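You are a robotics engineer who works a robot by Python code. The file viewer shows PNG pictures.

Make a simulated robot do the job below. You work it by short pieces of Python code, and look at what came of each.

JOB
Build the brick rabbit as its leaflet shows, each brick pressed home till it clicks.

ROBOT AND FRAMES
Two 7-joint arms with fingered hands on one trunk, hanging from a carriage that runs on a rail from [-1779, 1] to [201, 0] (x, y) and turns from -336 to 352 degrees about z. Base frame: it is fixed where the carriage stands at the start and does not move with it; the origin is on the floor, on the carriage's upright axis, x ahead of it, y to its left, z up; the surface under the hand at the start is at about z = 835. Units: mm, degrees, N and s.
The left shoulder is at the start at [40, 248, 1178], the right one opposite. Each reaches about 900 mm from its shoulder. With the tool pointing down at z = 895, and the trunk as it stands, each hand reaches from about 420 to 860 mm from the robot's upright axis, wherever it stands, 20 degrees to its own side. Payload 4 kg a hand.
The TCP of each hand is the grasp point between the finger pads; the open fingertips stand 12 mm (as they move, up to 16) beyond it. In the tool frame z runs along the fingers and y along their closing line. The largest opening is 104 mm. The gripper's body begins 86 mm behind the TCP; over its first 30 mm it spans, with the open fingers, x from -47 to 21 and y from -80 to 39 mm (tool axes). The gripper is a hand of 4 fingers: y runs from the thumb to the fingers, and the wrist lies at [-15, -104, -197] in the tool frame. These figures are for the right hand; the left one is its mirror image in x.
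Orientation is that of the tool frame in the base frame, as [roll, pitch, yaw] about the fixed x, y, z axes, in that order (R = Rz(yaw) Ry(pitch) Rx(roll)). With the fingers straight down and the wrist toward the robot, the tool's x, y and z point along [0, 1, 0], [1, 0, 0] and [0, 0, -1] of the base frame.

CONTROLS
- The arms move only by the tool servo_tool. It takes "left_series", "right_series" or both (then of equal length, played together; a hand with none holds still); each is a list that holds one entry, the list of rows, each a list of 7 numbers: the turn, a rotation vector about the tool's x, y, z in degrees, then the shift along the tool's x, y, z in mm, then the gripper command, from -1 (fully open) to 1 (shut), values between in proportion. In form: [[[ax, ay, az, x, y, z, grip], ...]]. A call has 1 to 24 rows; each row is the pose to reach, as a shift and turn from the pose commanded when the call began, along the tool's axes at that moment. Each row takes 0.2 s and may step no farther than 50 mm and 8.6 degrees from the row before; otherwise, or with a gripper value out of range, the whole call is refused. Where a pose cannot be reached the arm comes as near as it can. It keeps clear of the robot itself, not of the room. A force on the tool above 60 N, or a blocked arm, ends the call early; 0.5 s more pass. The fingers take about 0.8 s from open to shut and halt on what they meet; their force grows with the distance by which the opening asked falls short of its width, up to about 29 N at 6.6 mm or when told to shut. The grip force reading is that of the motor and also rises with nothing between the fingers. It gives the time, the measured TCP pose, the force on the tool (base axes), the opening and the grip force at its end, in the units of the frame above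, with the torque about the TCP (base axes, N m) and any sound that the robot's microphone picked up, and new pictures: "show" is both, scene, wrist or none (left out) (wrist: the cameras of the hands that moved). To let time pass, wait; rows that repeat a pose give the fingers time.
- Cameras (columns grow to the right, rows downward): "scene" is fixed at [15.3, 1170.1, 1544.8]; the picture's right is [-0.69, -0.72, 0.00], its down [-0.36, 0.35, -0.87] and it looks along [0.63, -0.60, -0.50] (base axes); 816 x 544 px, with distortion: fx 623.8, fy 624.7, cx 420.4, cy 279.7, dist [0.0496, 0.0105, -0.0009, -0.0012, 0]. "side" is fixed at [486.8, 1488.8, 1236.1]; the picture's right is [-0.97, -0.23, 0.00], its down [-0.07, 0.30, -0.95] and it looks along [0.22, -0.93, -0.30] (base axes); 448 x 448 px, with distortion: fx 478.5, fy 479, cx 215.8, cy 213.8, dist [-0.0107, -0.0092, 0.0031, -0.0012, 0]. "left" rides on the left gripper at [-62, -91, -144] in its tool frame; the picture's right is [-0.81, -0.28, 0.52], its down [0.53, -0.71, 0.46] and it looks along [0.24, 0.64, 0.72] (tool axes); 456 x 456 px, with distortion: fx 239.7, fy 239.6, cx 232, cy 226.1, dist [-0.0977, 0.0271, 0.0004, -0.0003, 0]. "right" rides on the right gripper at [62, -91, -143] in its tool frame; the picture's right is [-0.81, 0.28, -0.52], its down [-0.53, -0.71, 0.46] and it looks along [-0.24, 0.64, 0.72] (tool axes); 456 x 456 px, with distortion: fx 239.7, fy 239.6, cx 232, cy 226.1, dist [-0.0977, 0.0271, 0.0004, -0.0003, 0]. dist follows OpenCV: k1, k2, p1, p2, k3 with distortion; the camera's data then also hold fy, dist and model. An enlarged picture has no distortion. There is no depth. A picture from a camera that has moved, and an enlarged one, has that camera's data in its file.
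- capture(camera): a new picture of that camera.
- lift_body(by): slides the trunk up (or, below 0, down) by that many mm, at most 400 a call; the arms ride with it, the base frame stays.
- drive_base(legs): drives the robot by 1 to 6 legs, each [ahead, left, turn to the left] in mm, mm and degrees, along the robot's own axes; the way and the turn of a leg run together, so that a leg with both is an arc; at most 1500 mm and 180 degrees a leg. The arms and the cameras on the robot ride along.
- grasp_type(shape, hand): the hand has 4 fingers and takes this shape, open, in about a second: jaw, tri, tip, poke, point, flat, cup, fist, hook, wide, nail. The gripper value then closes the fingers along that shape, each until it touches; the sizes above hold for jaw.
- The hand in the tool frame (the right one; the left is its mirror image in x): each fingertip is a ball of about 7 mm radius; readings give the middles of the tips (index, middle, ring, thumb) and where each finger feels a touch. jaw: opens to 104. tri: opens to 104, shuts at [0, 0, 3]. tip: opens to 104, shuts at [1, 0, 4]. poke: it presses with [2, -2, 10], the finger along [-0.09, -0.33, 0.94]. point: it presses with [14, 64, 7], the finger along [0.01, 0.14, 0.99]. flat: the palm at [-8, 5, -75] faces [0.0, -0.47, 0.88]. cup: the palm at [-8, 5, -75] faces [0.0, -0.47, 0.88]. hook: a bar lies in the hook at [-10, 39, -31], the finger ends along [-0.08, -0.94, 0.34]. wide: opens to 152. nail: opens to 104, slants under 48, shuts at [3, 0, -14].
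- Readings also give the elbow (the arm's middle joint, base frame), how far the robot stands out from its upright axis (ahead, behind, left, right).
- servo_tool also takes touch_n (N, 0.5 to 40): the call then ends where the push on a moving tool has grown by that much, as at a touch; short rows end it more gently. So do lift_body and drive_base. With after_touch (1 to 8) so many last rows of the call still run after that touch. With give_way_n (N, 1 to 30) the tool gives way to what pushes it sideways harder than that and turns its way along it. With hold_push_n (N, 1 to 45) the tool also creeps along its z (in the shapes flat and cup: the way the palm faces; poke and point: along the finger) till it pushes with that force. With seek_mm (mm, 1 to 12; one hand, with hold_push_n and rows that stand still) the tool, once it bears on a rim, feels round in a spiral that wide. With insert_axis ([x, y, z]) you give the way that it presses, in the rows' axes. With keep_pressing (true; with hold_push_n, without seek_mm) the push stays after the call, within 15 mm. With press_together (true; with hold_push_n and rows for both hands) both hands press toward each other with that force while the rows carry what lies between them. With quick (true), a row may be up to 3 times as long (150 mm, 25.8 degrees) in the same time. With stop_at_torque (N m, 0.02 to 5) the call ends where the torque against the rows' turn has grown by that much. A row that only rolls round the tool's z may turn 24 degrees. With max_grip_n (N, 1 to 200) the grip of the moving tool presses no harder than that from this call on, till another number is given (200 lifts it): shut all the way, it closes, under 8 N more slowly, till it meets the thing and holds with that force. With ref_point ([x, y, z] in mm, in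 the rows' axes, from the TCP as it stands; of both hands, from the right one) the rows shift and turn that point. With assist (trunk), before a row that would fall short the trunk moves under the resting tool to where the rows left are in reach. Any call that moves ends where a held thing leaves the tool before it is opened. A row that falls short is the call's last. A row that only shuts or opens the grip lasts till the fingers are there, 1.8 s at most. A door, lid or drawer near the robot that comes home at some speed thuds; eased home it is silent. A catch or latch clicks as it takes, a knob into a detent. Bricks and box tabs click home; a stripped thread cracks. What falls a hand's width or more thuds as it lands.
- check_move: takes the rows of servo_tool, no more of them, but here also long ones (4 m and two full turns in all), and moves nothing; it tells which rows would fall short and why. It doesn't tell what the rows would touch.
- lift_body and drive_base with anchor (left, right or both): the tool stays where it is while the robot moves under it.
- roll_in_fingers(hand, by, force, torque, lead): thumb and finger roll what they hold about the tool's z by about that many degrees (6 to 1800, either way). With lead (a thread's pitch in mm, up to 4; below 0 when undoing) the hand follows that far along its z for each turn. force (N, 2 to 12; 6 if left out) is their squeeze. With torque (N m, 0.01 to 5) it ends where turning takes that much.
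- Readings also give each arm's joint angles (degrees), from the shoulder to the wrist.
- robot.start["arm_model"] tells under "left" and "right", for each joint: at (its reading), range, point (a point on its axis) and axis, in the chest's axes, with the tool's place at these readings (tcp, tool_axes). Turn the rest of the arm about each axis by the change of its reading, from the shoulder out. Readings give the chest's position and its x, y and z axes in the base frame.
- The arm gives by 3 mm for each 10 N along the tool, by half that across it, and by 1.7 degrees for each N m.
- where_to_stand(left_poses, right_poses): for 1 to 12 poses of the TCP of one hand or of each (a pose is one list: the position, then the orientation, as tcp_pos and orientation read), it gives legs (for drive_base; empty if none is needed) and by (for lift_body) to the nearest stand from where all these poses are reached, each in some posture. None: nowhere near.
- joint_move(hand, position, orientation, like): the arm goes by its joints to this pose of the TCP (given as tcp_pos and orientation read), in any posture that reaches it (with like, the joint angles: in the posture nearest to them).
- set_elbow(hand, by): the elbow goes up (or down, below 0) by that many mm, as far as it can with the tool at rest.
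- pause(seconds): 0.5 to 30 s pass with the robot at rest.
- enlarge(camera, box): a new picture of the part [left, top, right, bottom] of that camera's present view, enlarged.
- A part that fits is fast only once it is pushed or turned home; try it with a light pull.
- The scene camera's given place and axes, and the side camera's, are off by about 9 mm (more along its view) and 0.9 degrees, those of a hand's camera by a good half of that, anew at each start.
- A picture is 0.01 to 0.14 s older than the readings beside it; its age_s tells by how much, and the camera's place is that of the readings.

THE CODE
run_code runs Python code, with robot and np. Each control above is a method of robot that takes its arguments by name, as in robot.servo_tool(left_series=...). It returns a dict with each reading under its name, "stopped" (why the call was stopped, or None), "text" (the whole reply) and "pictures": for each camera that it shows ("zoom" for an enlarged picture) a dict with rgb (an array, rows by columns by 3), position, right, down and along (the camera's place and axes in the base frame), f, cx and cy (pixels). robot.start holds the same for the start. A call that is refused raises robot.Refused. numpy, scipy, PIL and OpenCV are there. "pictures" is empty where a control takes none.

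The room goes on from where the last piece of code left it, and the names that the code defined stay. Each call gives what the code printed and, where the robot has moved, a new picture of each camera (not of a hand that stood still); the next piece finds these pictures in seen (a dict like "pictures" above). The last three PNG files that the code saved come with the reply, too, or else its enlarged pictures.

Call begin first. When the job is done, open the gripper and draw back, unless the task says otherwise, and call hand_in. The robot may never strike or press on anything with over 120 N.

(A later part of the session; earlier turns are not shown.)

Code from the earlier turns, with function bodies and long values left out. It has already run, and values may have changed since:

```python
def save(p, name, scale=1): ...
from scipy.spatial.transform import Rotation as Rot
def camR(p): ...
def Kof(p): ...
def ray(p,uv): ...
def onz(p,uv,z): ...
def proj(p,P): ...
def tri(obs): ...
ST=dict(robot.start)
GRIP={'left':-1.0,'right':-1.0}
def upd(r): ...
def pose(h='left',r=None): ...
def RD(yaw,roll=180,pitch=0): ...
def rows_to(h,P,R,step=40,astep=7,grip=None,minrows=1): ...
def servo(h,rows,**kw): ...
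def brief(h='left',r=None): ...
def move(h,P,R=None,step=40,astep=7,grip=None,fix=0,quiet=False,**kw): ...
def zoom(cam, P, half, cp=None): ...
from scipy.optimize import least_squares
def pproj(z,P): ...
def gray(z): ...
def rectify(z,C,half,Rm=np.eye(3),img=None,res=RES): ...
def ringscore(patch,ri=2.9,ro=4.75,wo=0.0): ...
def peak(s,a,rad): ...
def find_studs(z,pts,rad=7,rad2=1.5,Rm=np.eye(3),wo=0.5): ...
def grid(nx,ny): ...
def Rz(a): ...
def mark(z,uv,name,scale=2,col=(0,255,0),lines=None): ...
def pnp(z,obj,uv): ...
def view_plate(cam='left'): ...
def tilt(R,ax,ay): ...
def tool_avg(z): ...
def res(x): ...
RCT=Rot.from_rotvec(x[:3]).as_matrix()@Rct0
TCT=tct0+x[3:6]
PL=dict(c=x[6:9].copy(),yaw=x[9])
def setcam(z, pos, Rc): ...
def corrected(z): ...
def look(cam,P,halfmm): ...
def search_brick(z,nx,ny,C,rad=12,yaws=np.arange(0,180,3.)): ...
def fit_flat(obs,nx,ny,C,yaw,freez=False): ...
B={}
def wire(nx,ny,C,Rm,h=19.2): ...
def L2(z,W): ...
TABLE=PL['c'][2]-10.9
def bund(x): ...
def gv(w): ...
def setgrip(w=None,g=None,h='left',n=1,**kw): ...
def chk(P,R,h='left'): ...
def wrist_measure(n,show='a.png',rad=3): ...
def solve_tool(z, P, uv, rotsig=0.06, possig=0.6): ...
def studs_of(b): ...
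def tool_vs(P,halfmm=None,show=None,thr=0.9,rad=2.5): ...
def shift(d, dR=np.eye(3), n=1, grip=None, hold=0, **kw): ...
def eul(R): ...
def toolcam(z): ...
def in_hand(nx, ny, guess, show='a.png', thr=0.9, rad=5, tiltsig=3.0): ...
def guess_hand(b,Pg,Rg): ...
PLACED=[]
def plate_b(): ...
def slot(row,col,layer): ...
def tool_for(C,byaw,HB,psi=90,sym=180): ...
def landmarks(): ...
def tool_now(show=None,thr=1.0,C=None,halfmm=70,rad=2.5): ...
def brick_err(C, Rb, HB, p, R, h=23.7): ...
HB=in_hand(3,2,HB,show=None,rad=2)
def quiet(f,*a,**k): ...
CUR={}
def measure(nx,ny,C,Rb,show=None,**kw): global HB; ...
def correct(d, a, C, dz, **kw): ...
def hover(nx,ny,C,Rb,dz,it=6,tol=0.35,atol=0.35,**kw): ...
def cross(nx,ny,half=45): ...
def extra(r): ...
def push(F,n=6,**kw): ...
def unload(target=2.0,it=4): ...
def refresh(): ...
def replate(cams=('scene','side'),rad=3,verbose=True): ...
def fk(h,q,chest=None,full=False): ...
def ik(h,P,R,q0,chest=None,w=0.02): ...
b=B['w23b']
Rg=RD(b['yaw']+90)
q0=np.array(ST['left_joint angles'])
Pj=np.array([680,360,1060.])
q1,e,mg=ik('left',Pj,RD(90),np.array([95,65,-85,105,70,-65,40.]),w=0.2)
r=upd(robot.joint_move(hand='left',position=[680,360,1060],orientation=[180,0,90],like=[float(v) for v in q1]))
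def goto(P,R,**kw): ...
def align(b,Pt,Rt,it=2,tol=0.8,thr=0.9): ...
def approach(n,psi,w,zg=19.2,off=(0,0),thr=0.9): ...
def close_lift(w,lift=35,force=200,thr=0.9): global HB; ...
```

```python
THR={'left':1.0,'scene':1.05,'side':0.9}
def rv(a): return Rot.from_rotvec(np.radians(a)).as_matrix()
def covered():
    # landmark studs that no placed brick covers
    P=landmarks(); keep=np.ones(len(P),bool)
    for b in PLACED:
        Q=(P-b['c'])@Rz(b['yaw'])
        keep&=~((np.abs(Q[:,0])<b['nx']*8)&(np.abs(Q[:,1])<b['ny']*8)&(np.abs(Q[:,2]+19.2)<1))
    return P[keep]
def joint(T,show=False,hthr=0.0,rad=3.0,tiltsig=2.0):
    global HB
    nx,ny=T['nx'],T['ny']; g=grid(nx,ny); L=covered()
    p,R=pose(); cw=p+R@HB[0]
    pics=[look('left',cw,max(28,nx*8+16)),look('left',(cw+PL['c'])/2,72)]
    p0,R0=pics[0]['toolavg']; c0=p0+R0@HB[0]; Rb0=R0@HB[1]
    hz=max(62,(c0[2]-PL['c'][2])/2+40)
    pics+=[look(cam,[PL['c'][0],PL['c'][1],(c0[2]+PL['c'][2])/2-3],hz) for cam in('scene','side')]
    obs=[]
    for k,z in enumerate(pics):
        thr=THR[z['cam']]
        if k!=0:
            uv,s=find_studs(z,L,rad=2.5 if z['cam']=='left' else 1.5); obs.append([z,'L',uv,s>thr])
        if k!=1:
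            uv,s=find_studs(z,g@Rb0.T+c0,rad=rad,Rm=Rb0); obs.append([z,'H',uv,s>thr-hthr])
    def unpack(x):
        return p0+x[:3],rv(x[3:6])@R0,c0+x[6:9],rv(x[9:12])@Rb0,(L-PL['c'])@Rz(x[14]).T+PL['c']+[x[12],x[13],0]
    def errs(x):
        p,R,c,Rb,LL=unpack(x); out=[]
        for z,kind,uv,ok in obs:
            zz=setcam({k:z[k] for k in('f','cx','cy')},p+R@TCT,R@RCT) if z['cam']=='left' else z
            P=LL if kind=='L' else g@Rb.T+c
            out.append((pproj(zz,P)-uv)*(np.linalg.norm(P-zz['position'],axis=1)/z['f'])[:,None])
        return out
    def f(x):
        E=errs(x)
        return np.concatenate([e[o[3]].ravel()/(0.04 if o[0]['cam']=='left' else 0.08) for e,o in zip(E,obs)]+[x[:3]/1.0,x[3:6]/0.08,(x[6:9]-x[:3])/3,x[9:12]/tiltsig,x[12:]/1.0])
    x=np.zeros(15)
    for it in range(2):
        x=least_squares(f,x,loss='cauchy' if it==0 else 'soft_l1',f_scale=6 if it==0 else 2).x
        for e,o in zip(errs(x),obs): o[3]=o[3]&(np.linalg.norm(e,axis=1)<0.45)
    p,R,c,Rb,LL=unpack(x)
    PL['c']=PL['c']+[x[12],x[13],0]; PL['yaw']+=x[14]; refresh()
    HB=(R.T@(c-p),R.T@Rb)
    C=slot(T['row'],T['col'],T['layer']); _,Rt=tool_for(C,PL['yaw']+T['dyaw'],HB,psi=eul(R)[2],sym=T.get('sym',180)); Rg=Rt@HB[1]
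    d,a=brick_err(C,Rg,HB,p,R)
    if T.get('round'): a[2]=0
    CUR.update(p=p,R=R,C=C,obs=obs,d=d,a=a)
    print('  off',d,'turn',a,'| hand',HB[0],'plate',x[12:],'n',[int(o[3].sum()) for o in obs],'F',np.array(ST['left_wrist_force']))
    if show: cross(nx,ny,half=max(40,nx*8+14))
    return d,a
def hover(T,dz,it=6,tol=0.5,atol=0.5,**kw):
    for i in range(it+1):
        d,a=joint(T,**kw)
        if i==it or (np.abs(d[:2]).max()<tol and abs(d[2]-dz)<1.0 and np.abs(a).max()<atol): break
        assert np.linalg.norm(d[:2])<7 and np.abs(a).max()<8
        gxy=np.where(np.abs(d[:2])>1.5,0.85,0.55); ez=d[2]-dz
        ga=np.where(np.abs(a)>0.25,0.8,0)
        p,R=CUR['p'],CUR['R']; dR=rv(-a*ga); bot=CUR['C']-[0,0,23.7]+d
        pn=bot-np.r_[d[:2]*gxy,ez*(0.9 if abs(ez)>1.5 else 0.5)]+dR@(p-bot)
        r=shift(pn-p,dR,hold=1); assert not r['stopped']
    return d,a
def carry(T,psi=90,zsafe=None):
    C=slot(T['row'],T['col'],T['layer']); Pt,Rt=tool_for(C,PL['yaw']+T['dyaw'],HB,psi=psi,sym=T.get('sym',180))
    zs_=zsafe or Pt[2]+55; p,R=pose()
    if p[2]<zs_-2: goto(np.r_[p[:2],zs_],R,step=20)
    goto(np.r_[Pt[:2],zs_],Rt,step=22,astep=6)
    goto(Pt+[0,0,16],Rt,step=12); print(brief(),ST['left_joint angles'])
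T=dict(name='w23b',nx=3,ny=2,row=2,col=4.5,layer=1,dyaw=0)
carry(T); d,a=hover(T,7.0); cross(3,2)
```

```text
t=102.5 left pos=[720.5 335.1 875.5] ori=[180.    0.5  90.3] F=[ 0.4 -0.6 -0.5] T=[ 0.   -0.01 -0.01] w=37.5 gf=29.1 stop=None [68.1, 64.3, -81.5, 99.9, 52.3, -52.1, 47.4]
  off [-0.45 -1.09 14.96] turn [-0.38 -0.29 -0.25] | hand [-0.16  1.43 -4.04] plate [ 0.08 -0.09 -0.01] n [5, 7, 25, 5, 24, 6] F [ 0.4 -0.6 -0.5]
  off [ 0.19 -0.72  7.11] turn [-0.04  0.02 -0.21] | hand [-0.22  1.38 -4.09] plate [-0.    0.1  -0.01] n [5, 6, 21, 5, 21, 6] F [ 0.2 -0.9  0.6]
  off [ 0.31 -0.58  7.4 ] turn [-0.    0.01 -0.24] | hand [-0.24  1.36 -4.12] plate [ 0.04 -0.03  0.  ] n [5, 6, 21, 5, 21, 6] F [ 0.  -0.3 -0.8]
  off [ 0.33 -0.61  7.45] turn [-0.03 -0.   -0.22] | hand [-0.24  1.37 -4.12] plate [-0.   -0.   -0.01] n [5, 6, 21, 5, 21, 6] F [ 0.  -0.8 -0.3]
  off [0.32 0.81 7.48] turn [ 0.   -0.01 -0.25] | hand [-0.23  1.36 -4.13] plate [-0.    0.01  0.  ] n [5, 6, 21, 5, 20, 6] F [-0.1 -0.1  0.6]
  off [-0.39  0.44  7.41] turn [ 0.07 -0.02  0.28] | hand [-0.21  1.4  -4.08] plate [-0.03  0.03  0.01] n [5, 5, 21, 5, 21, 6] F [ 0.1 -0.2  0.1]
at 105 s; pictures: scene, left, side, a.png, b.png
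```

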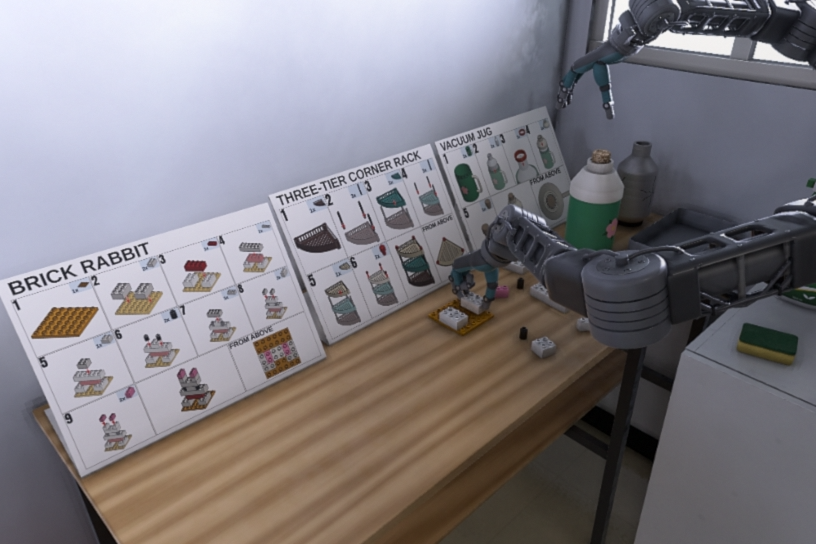

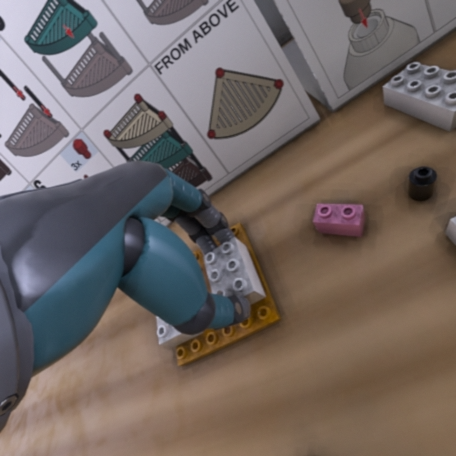

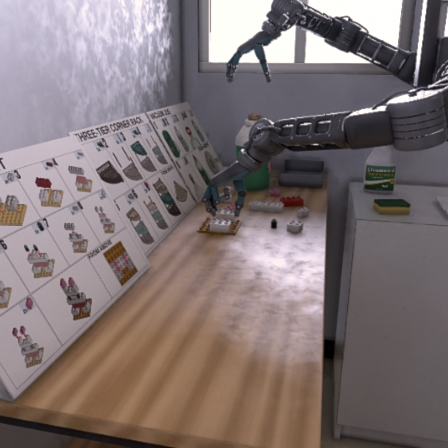

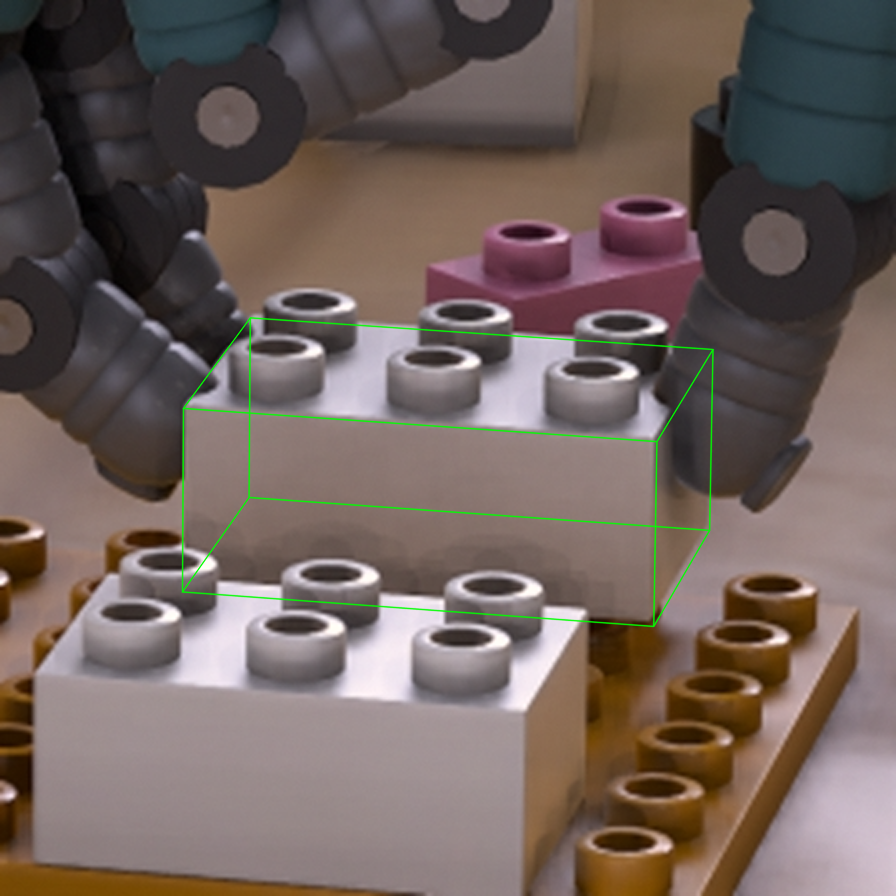

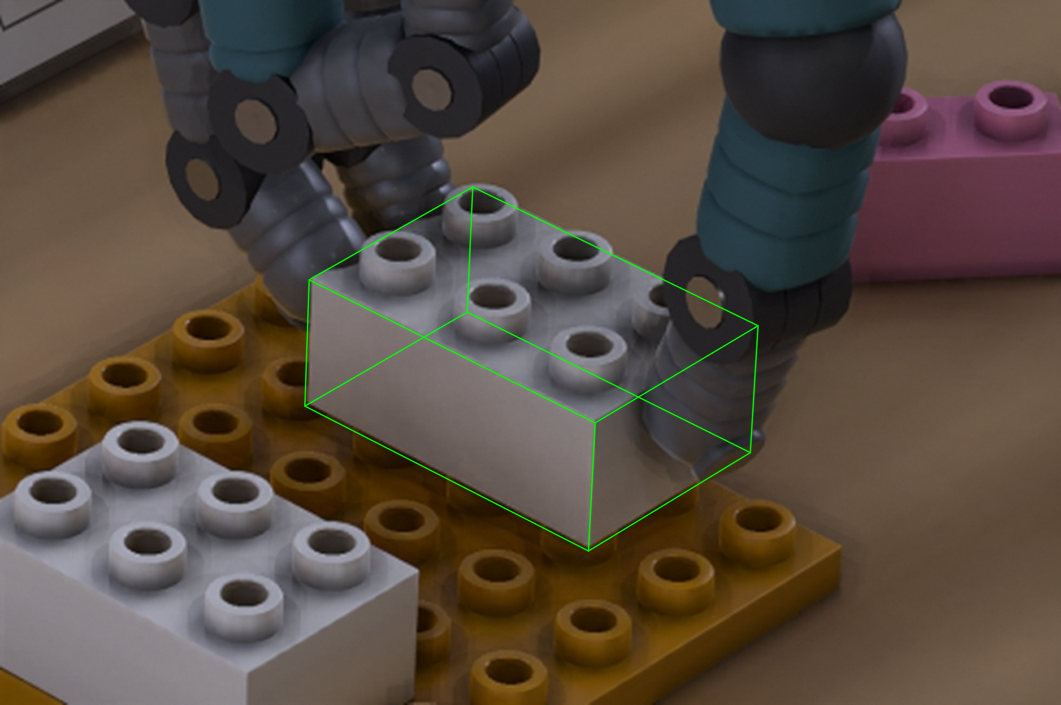

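```python
def heard(r): return [l for l in r['text'].split('\n') if l.startswith('heard')]
def touch(T,tn=5,**kw):
    d=CUR['d']; r=shift([-d[0]*.4,-d[1]*.4,-d[2]],n=6,touch_n=tn); print(brief()[:150],heard(r))
    return joint(T,**kw),bool(heard(r))
def pushc(F,side=(0,0),n=6,**kw):
    p,R=pose(); dt=R.T@np.r_[side,0.]; g=GRIP['left']
    rows=[[0,0,0,float(dt[0]*min(1,k/3)),float(dt[1]*min(1,k/3)),0,g] for k in range(1,n+1)]
    r=servo('left',rows,hold_push_n=F,**kw); print(brief(),heard(r)); return r
def seat(T,forces=(10,16,22,28),**kw):
    for F in forces:
        Fx=np.array(ST['left_wrist_force'])[:2]
        r=pushc(F,side=np.clip(Fx*0.2*(np.abs(Fx)>1.2),-1,1)); d,a=joint(T,**kw)
        if any('click' in h for h in heard(r)): return True
        if r['stopped'] or np.abs(d[:2]).max()>1.5 or np.abs(a).max()>3: print('check!'); return False
    return False
(d,a),h=touch(T)
if np.abs(d[:2]).max()<0.9 and d[2]<4.4: print(seat(T))
cross(3,2)
```

```text
t=107.2 left pos=[722.1 336.  863.8] ori=[-179.8    0.    90.9] F=[-1.2  0.5  1.4] T=[-0.01 -0.02 -0.02] w=36.9 gf=29.1 stop=stopped in row 6 (left ha []
  off [-0.    0.09  3.25] turn [0.08 0.01 0.2 ] | hand [-0.21  1.39 -4.24] plate [0.34 0.05 0.1 ] n [5, 5, 21, 5, 20, 6] F [-1.2  0.5  1.4]
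t=108.5 left pos=[722.1 335.  862.7] ori=[-179.9    0.2   90.8] F=[-3.1 -1.3 10.3] T=[-0.05  0.08  0.  ] w=36.9 gf=29.1 stop=None []
  off [0.02 0.08 2.9 ] turn [-0.4   0.16  0.17] | hand [-0.21  1.15 -4.77] plate [ 0.01  0.04 -0.  ] n [5, 5, 21, 5, 20, 6] F [-3.1 -1.3 10.3]
t=110.0 left pos=[722.3 335.4 860.4] ori=[179.8   0.1  90.8] F=[-5.2 -0.2 17.3] T=[-0.03  0.05 -0.01] w=37.0 gf=29.2 stop=None ['heard: click']
  off [-0.05  0.07 -0.  ] turn [0.08 0.01 0.17] | hand [-0.23  0.65 -5.41] plate [ 0.09 -0.01  0.02] n [5, 5, 20, 5, 19, 6] F [-5.2 -0.2 17.3]
True
at 110 s; pictures: scene, left, side, a.png, b.png
```

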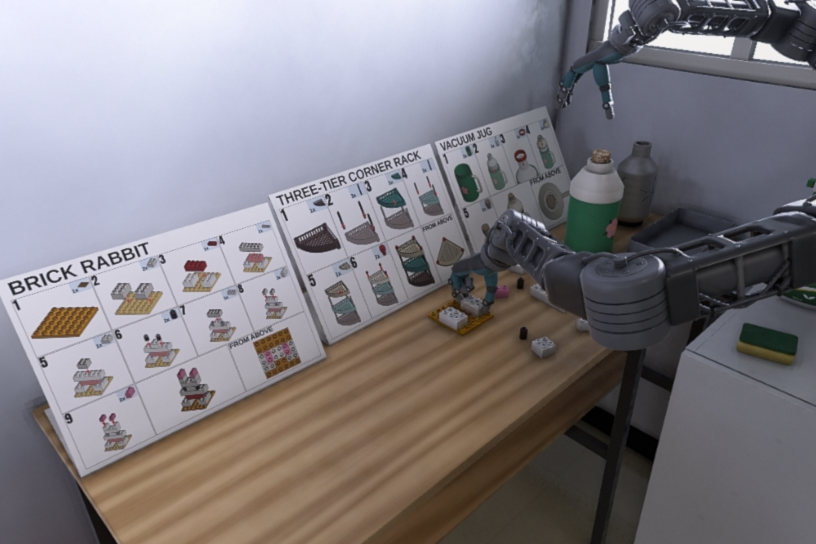

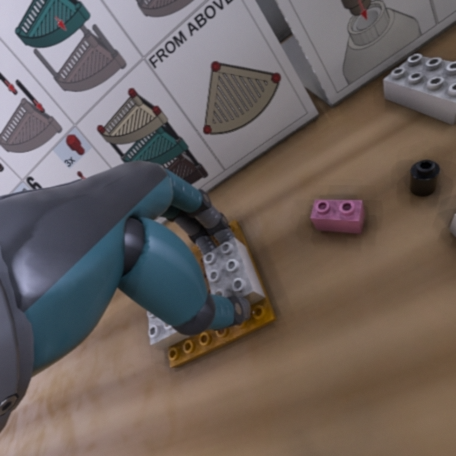

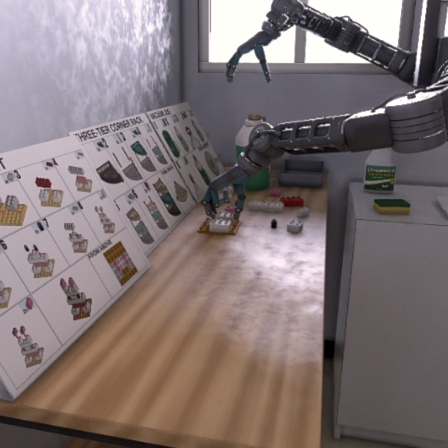

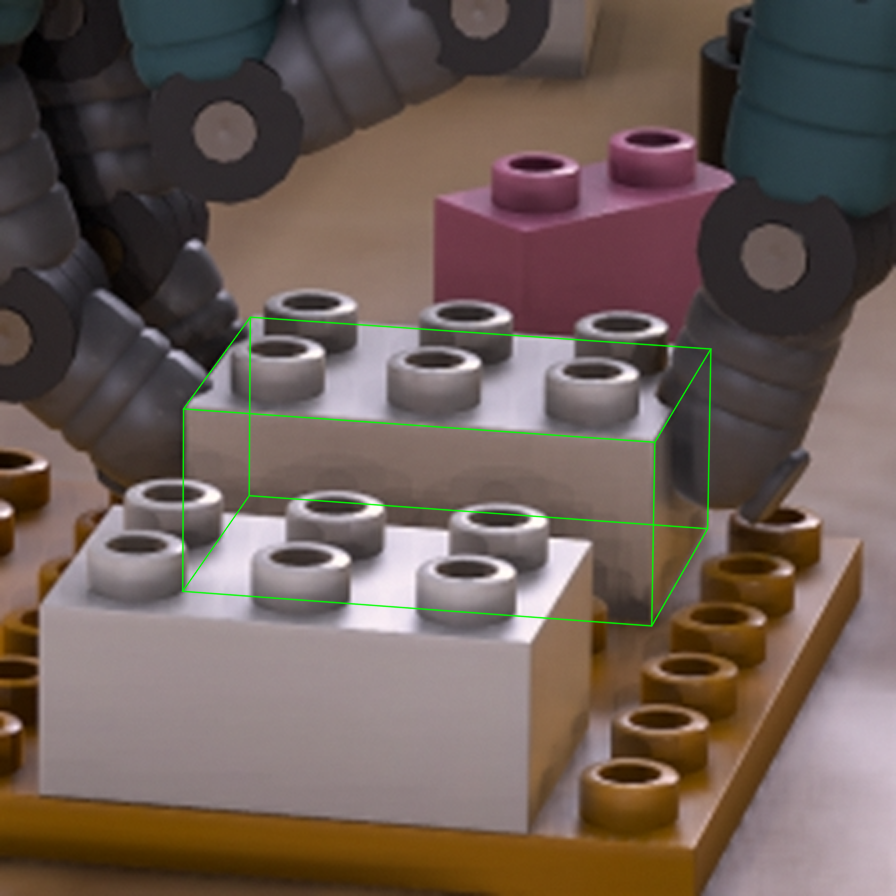

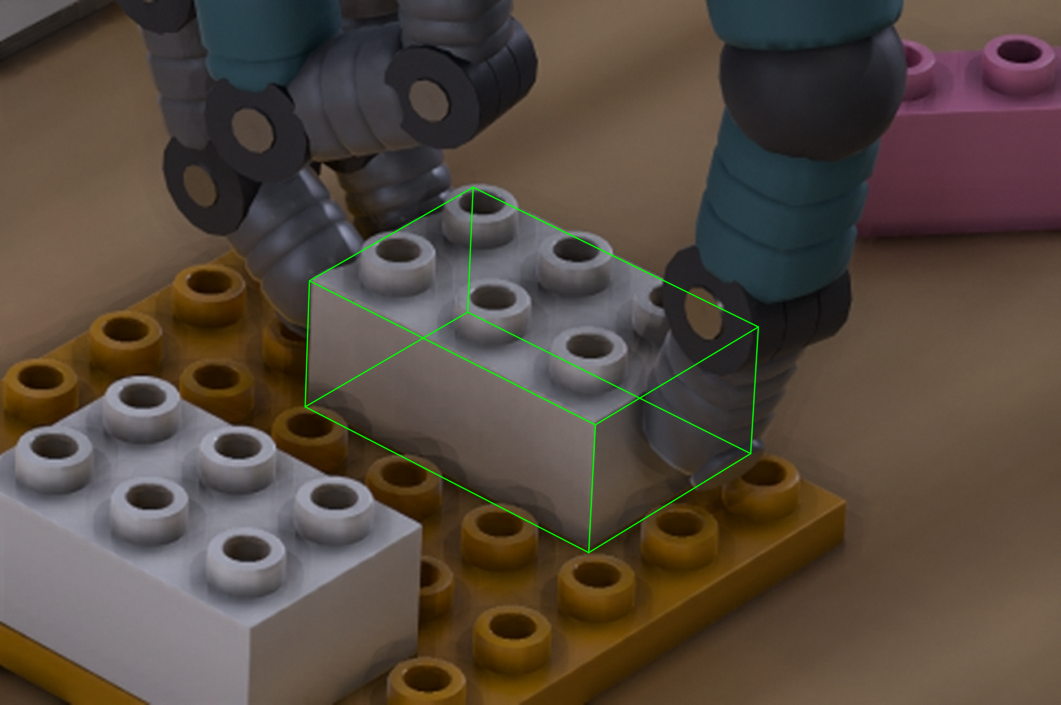

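```python
def unload(target=2.0,it=4):
    for i in range(it):
        F=np.array(ST['left_mean force'] if i else ST['left_wrist_force'])
        if F[2]<target+2.5 and np.abs(F[:2]).max()<2.5: break
        r=shift([F[0]*0.06,F[1]*0.06,max(0,(F[2]-target))*0.33],n=2,hold=2); print('  unload',np.array(ST['left_mean force']),heard(r))
def release(T,w,lift=45,extra_w=12):
    unload()
    w0=ST['left_gripper_width']
    r=servo('left',[[0,0,0,0,0,0,gv(x)] for x in list(np.linspace(w0+4,w+extra_w,5))+[w+extra_w]]); print(brief(),heard(r))
    r=shift([0,0,lift],n=5,touch_n=6); print(brief(),heard(r))
    PLACED.append(dict(T)); refresh()
    return replate()
obs=release(T,48)
goto(pose()[0]+[0,0,35],pose()[1],step=20)
approach('red',B['red']['yaw'],48)
close_lift(32)
```

```text
unload [-0.02 -0.98  6.35] []
  unload [ 0.88 -0.54  4.53] []
  unload [ 1.04 -0.31  3.06] []
t=114.5 left pos=[720.6 335.4 858. ] ori=[-179.7    0.2   90.8] F=[ 0.1  0.  -0.3] T=[ 0.02 -0.03 -0.03] w=59.5 gf=0.0 stop=None []
t=116.7 left pos=[722.2 336.3 904.5] ori=[-179.7    0.1   90.9] F=[ 0.  -0.9  0.1] T=[ 0.02  0.   -0.01] w=59.5 gf=0.0 stop=None []
plate moved [-1.15  0.19 -0.34] now [729.98 367.44 845.8 ] 0.15 n [28, 27] med 0.042
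    w23a image residual mm (right, down) [array([-0.01,  0.08]), array([ 0.01, -0.03])]
    w23b image residual mm (right, down) [array([0.05, 0.04]), array([-0.  , -0.04])]
  align err [-1.48 -2.24  1.88] [-0.    0.29 -0.  ] n 7 e 0.12
  align err [ 0.02 -0.02 -0.3 ] [-0.3  -0.13 -0.07] n 7 e 0.16
t=123.8 left pos=[570.2 117.7 853.9] ori=[-179.6    0.    24.4] F=[0.  0.2 0. ] T=[-0.04  0.    0.02] w=47.6 gf=0.0 stop=None
  align err [-0.6   0.16  0.68] [-0.33 -0.11  0.15] n 6 e 0.18
joints [65.8, 57.2, -85.8, 116.9, 75.1, -45.2, -7.0] [345.9, 505.6, 1114.1]
t=126.2 left pos=[570.2 117.6 853.9] ori=[-179.6    0.    24.4] F=[ 0.  -0.7 -0.8] T=[-0.01  0.   -0.02] w=25.3 gf=28.3 stop=None [[-8.9, 16.5, 3.7], [9.0, 17.1, 3.1], None, [0.1, -15.7, 2.8]]
t=127.6 left pos=[569.8 117.9 888.7] ori=[-179.6   -0.1   24.5] F=[-0.6  0.2 -0.4] T=[ 0.   -0.02 -0.03] w=24.8 gf=29.4 stop=None []
in hand c [-0.5   1.18 -5.42] turn [0.4  0.54 0.17] sd [0.09 0.15 0.21 0.21 0.17 0.08] n 5 rms 0.11
at 128 s; pictures: scene, left, side, a.png
```

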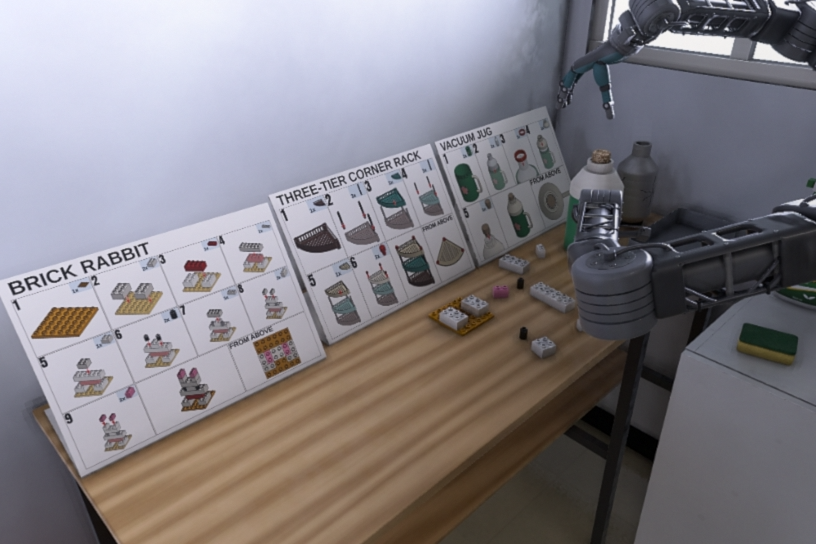

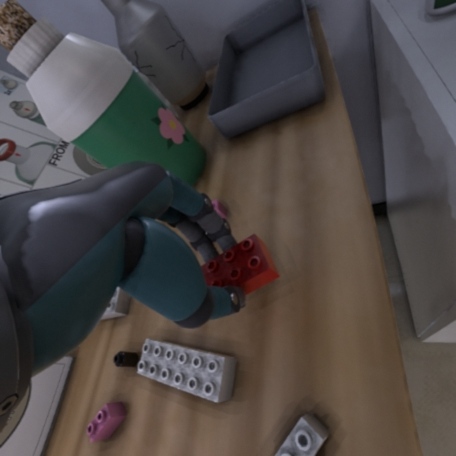

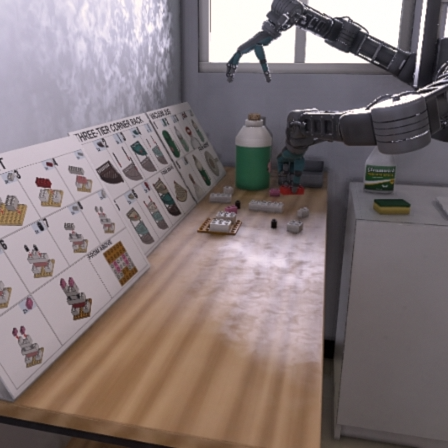

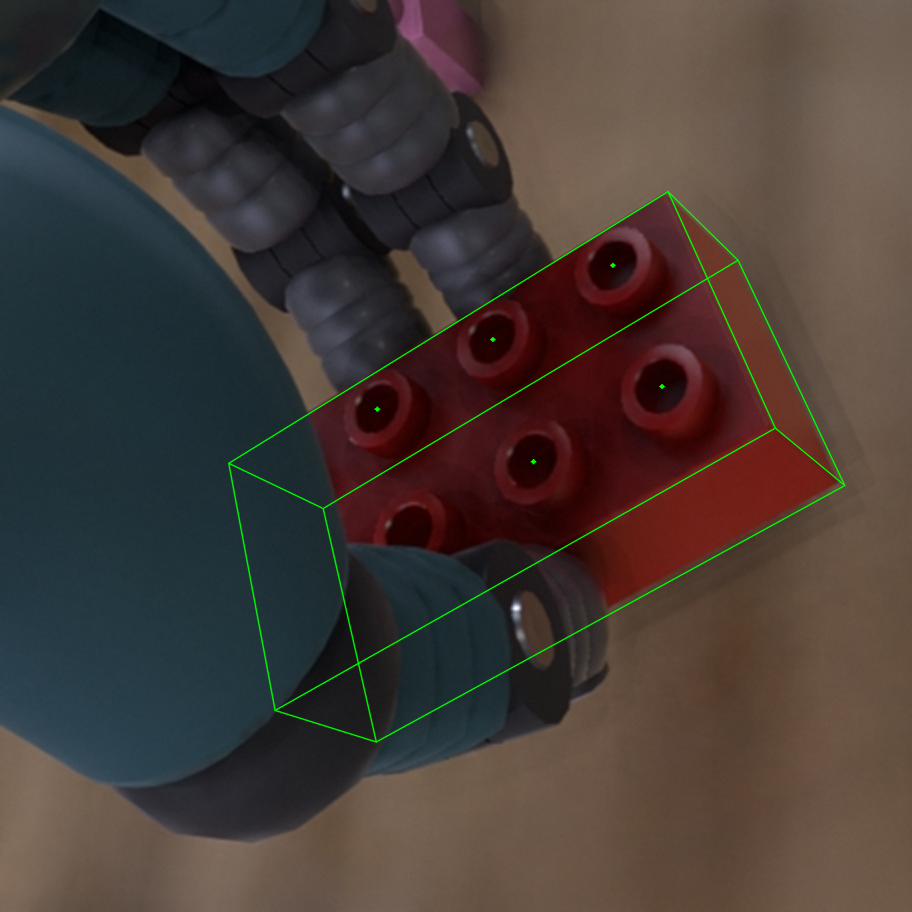

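```python
T=dict(name='red',nx=4,ny=2,row=2.5,col=2.5,layer=2,dyaw=90)
carry(T); d,a=hover(T,7.0,hthr=0.15); cross(4,2,55)
```

```text
t=133.2 left pos=[729.9 366.  896.9] ori=[179.8   0.3  90.4] F=[-0.4 -0.5 -0.1] T=[-0.02  0.01  0.01] w=25.0 gf=28.9 stop=None [69.4, 66.3, -79.6, 97.4, 57.4, -51.9, 40.9]
  off [ 1.61 -1.62 16.1 ] turn [ 0.42 -0.06  0.52] | hand [-0.29  1.35 -5.41] plate [ 0.09 -0.21 -0.04] n [5, 16, 20, 6, 25, 8] F [-0.4 -0.5 -0.1]
  off [-0.07 -0.07  7.91] turn [-0.22 -0.03 -0.15] | hand [-0.24  1.38 -5.44] plate [-0.03  0.14  0.02] n [6, 15, 16, 6, 20, 8] F [-0.4 -0.8  0.5]
at 134 s; pictures: scene, left, side, a.png, b.png
```

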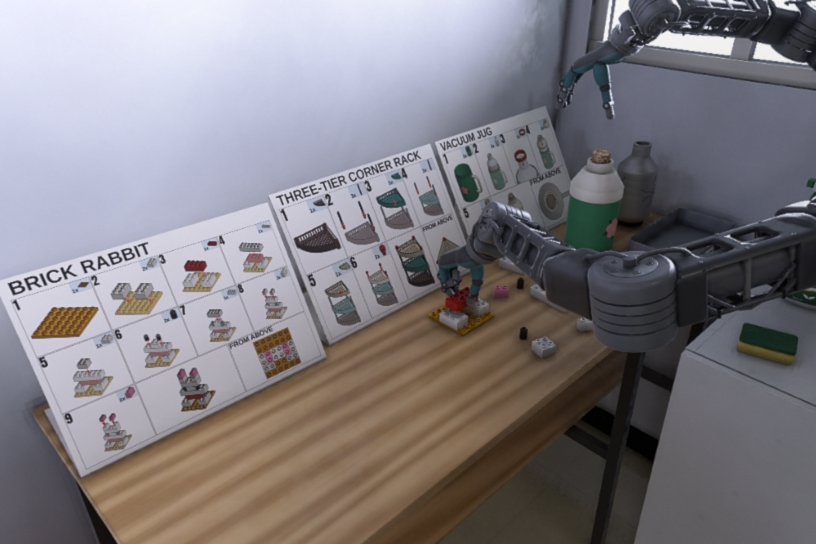

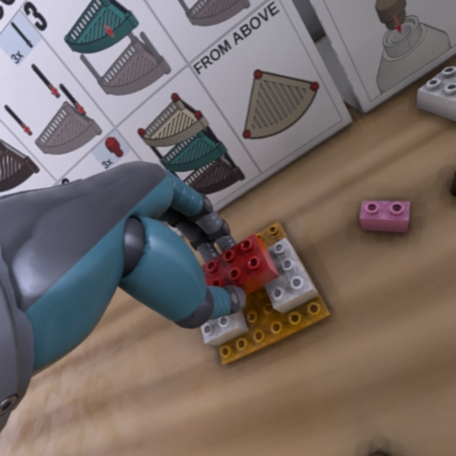

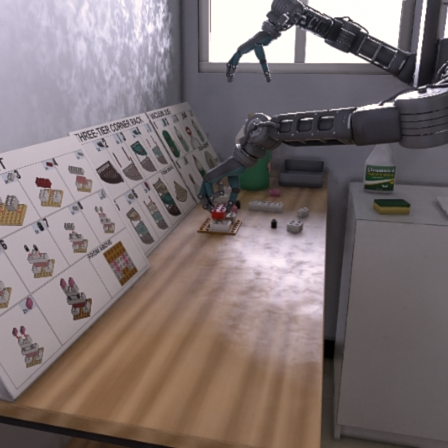

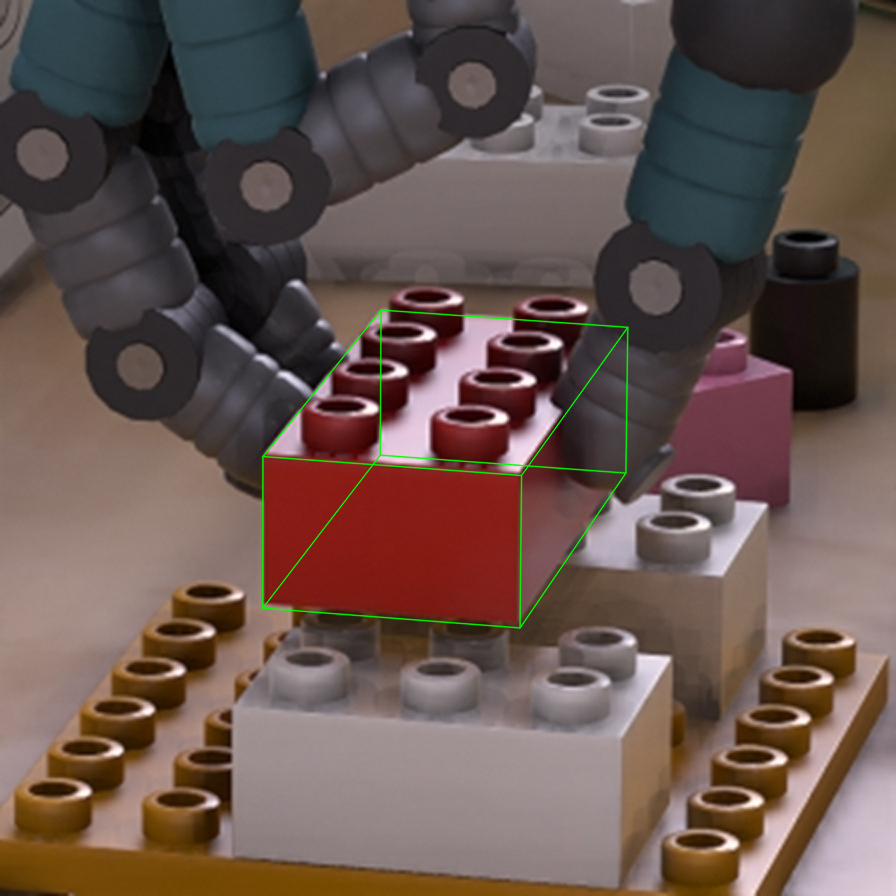

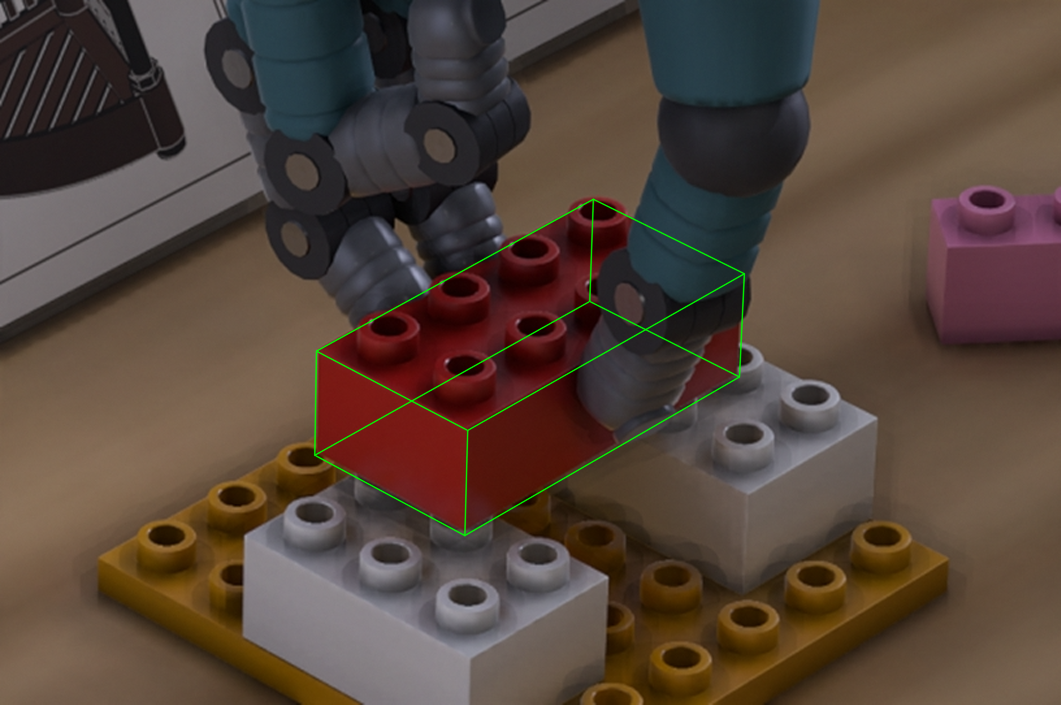

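```python
(d,a),h=touch(T,hthr=0.15)
ok=h
if not h and np.abs(d[:2]).max()<0.9 and d[2]<4.4: ok=seat(T,hthr=0.15)
print(ok); cross(4,2,55)
```

```text
t=135.7 left pos=[728.8 366.4 883.3] ori=[179.7   0.9  89.9] F=[ 0.7 -0.4  1.3] T=[0. 0. 0.] w=24.7 gf=29.2 stop=stopped in row 6 (left hand): the for []
  off [-0.49 -0.21  4.21] turn [-0.1   0.23 -2.87] | hand [ 0.03  1.44 -5.41] plate [ 0.42 -0.23  0.01] n [6, 14, 15, 6, 20, 8] F [ 0.7 -0.4  1.3]
t=137.0 left pos=[730.7 367.2 881.7] ori=[179.5   1.   89.9] F=[-1.6  0.3  8.9] T=[ 0.03  0.06 -0.01] w=24.7 gf=28.6 stop=None []
  off [ 0.37 -0.09  3.53] turn [ 1.24  0.8  -0.94] | hand [-0.87  1.43 -5.99] plate [0.03 0.11 0.02] n [6, 14, 15, 6, 20, 7] F [-1.6  0.3  8.9]
t=138.4 left pos=[730.5 367.7 877.4] ori=[179.3   0.9  89.9] F=[-3.5  0.4 16.5] T=[ 0.03  0.04 -0.01] w=24.7 gf=29.7 stop=None ['heard: click']
  off [-0.13  0.02  0.03] turn [0.21 0.1  0.08] | hand [-0.78  0.9  -6.52] plate [ 0.76 -0.45 -0.57] n [6, 13, 15, 6, 19, 8] F [-3.5  0.4 16.5]
True
at 138 s; pictures: scene, left, side, a.png, b.png
```

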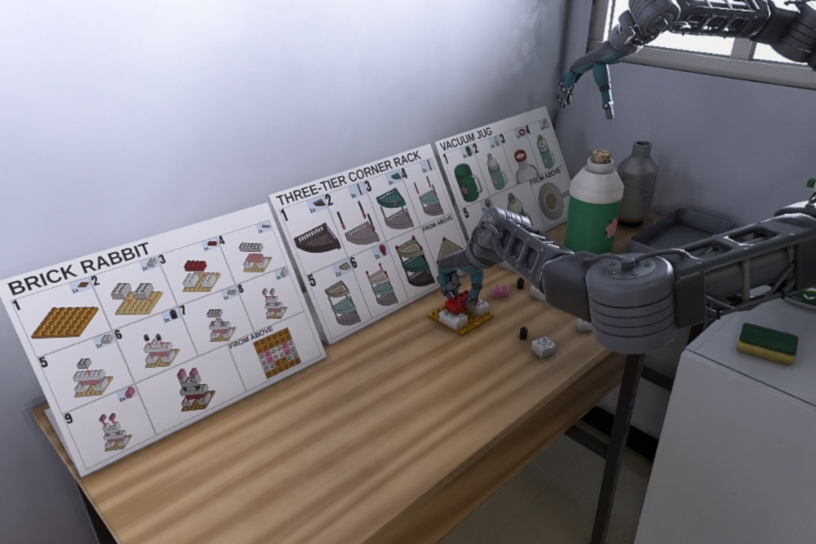

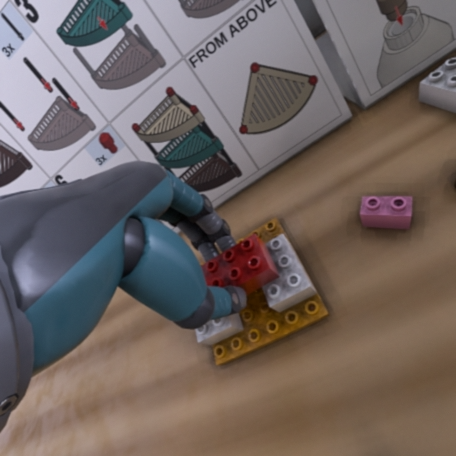

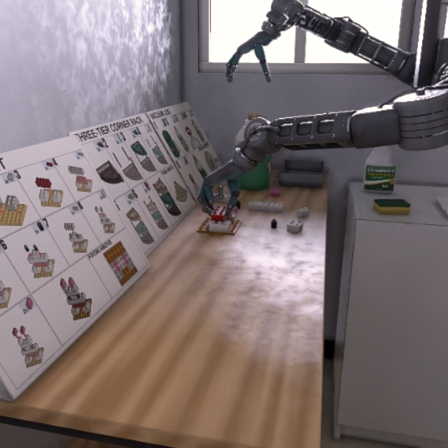

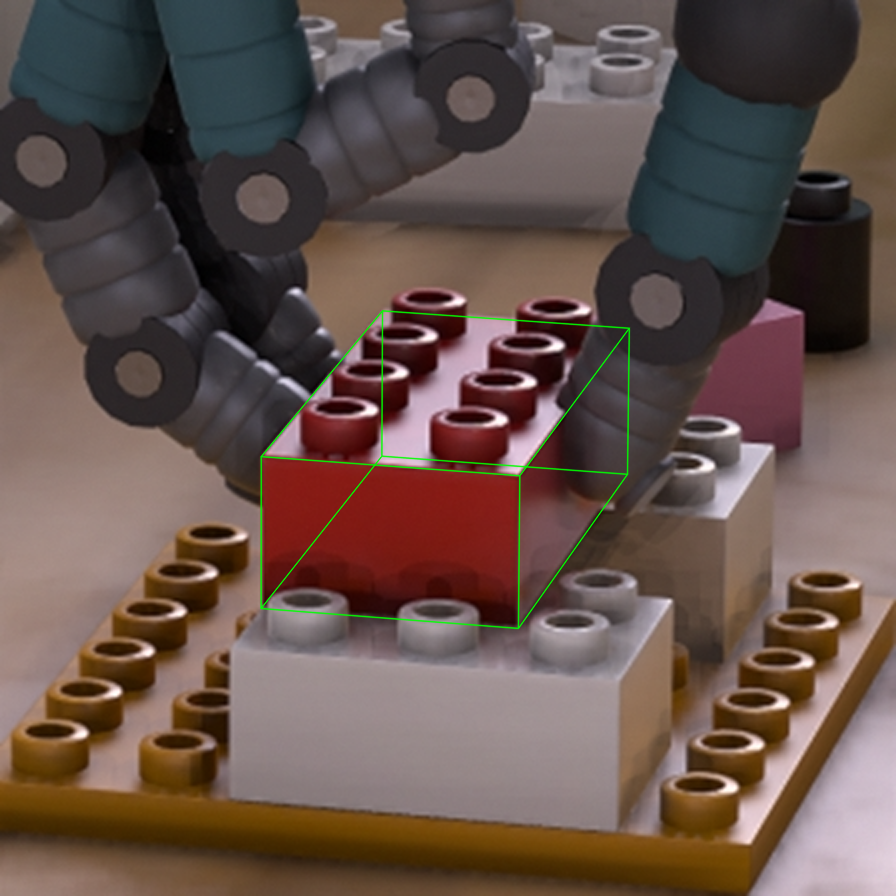

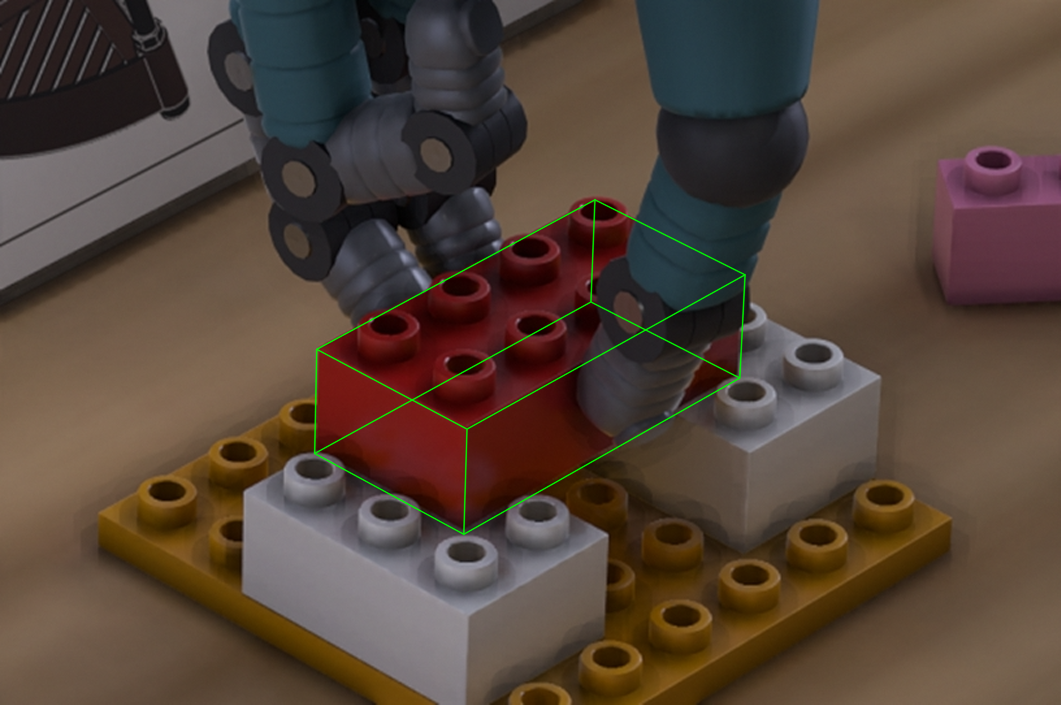

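```python
obs=release(T,32)
goto(pose()[0]+[0,0,30],pose()[1],step=20)
goto([660,260,950],RD(30),step=25,astep=6)
approach('w26',B['w26']['yaw']-180,48)
close_lift(32)
```

```text
unload [0.87 0.65 7.65] []
  unload [1.25 0.98 5.29] []
  unload [1.11 0.25 3.07] []
t=142.9 left pos=[728.6 367.1 876.6] ori=[179.7   1.   89.9] F=[0.1 0.1 0. ] T=[-0.01 -0.02  0.04] w=44.0 gf=0.1 stop=None []
t=145.2 left pos=[728.4 366.4 920.8] ori=[179.8   1.   90. ] F=[-0.3  0.6 -0.2] T=[0.   0.   0.01] w=44.5 gf=0.0 stop=None []
plate moved [-2.56 -0.21  0.34] now [728.68 366.59 845.8 ] -0.06 n [22, 28] med 0.044
    w23a image residual mm (right, down) [array([0.15, 0.02]), array([ 0.05, -0.1 ])]
    w23b image residual mm (right, down) [array([0.04, 0.03]), array([ 0.06, -0.05])]
    red image residual mm (right, down) [array([-0.06,  0.11]), array([-0.03,  0.04])]
  align err [0.07 0.1  1.12] [-0.07 -0.33 -0.07] n 9 e 0.12
  align err [-0.13  0.05  0.18] [ 0.26  0.02 -0.07] n 9 e 0.10
t=153.2 left pos=[635.5 185.5 854.8] ori=[179.7  -0.1  -5. ] F=[0.5 0.2 0.5] T=[ 0.    0.   -0.03] w=47.2 gf=0.1 stop=None
  align err [ 0.36 -0.2  -0.85] [0.3  0.08 0.01] n 8 e 0.09
joints [63.8, 51.1, -75.8, 90.7, 107.5, -65.2, -66.0] [369.8, 484.0, 1097.0]
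t=155.8 left pos=[635.5 185.5 854.9] ori=[179.7  -0.1  -5. ] F=[1.4 0.7 1.4] T=[-0.03  0.01  0.02] w=24.6 gf=29.3 stop=None [[-8.8, 16.5, 4.3], [7.8, 16.6, 3.0], None, [-0.3, -15.2, 2.3]]
t=157.2 left pos=[636.6 185.9 890.2] ori=[179.7  -0.1  -5. ] F=[-0.3 -0.4  0.4] T=[ 0.   -0.04  0.01] w=24.3 gf=29.2 stop=None []
in hand c [ 0.07  1.51 -3.62] turn [ 0.18 -0.31  0.06] sd [0.06 0.11 0.17 0.22 0.17 0.09] n 7 rms 0.10
at 157 s; pictures: scene, left, side, a.png
```

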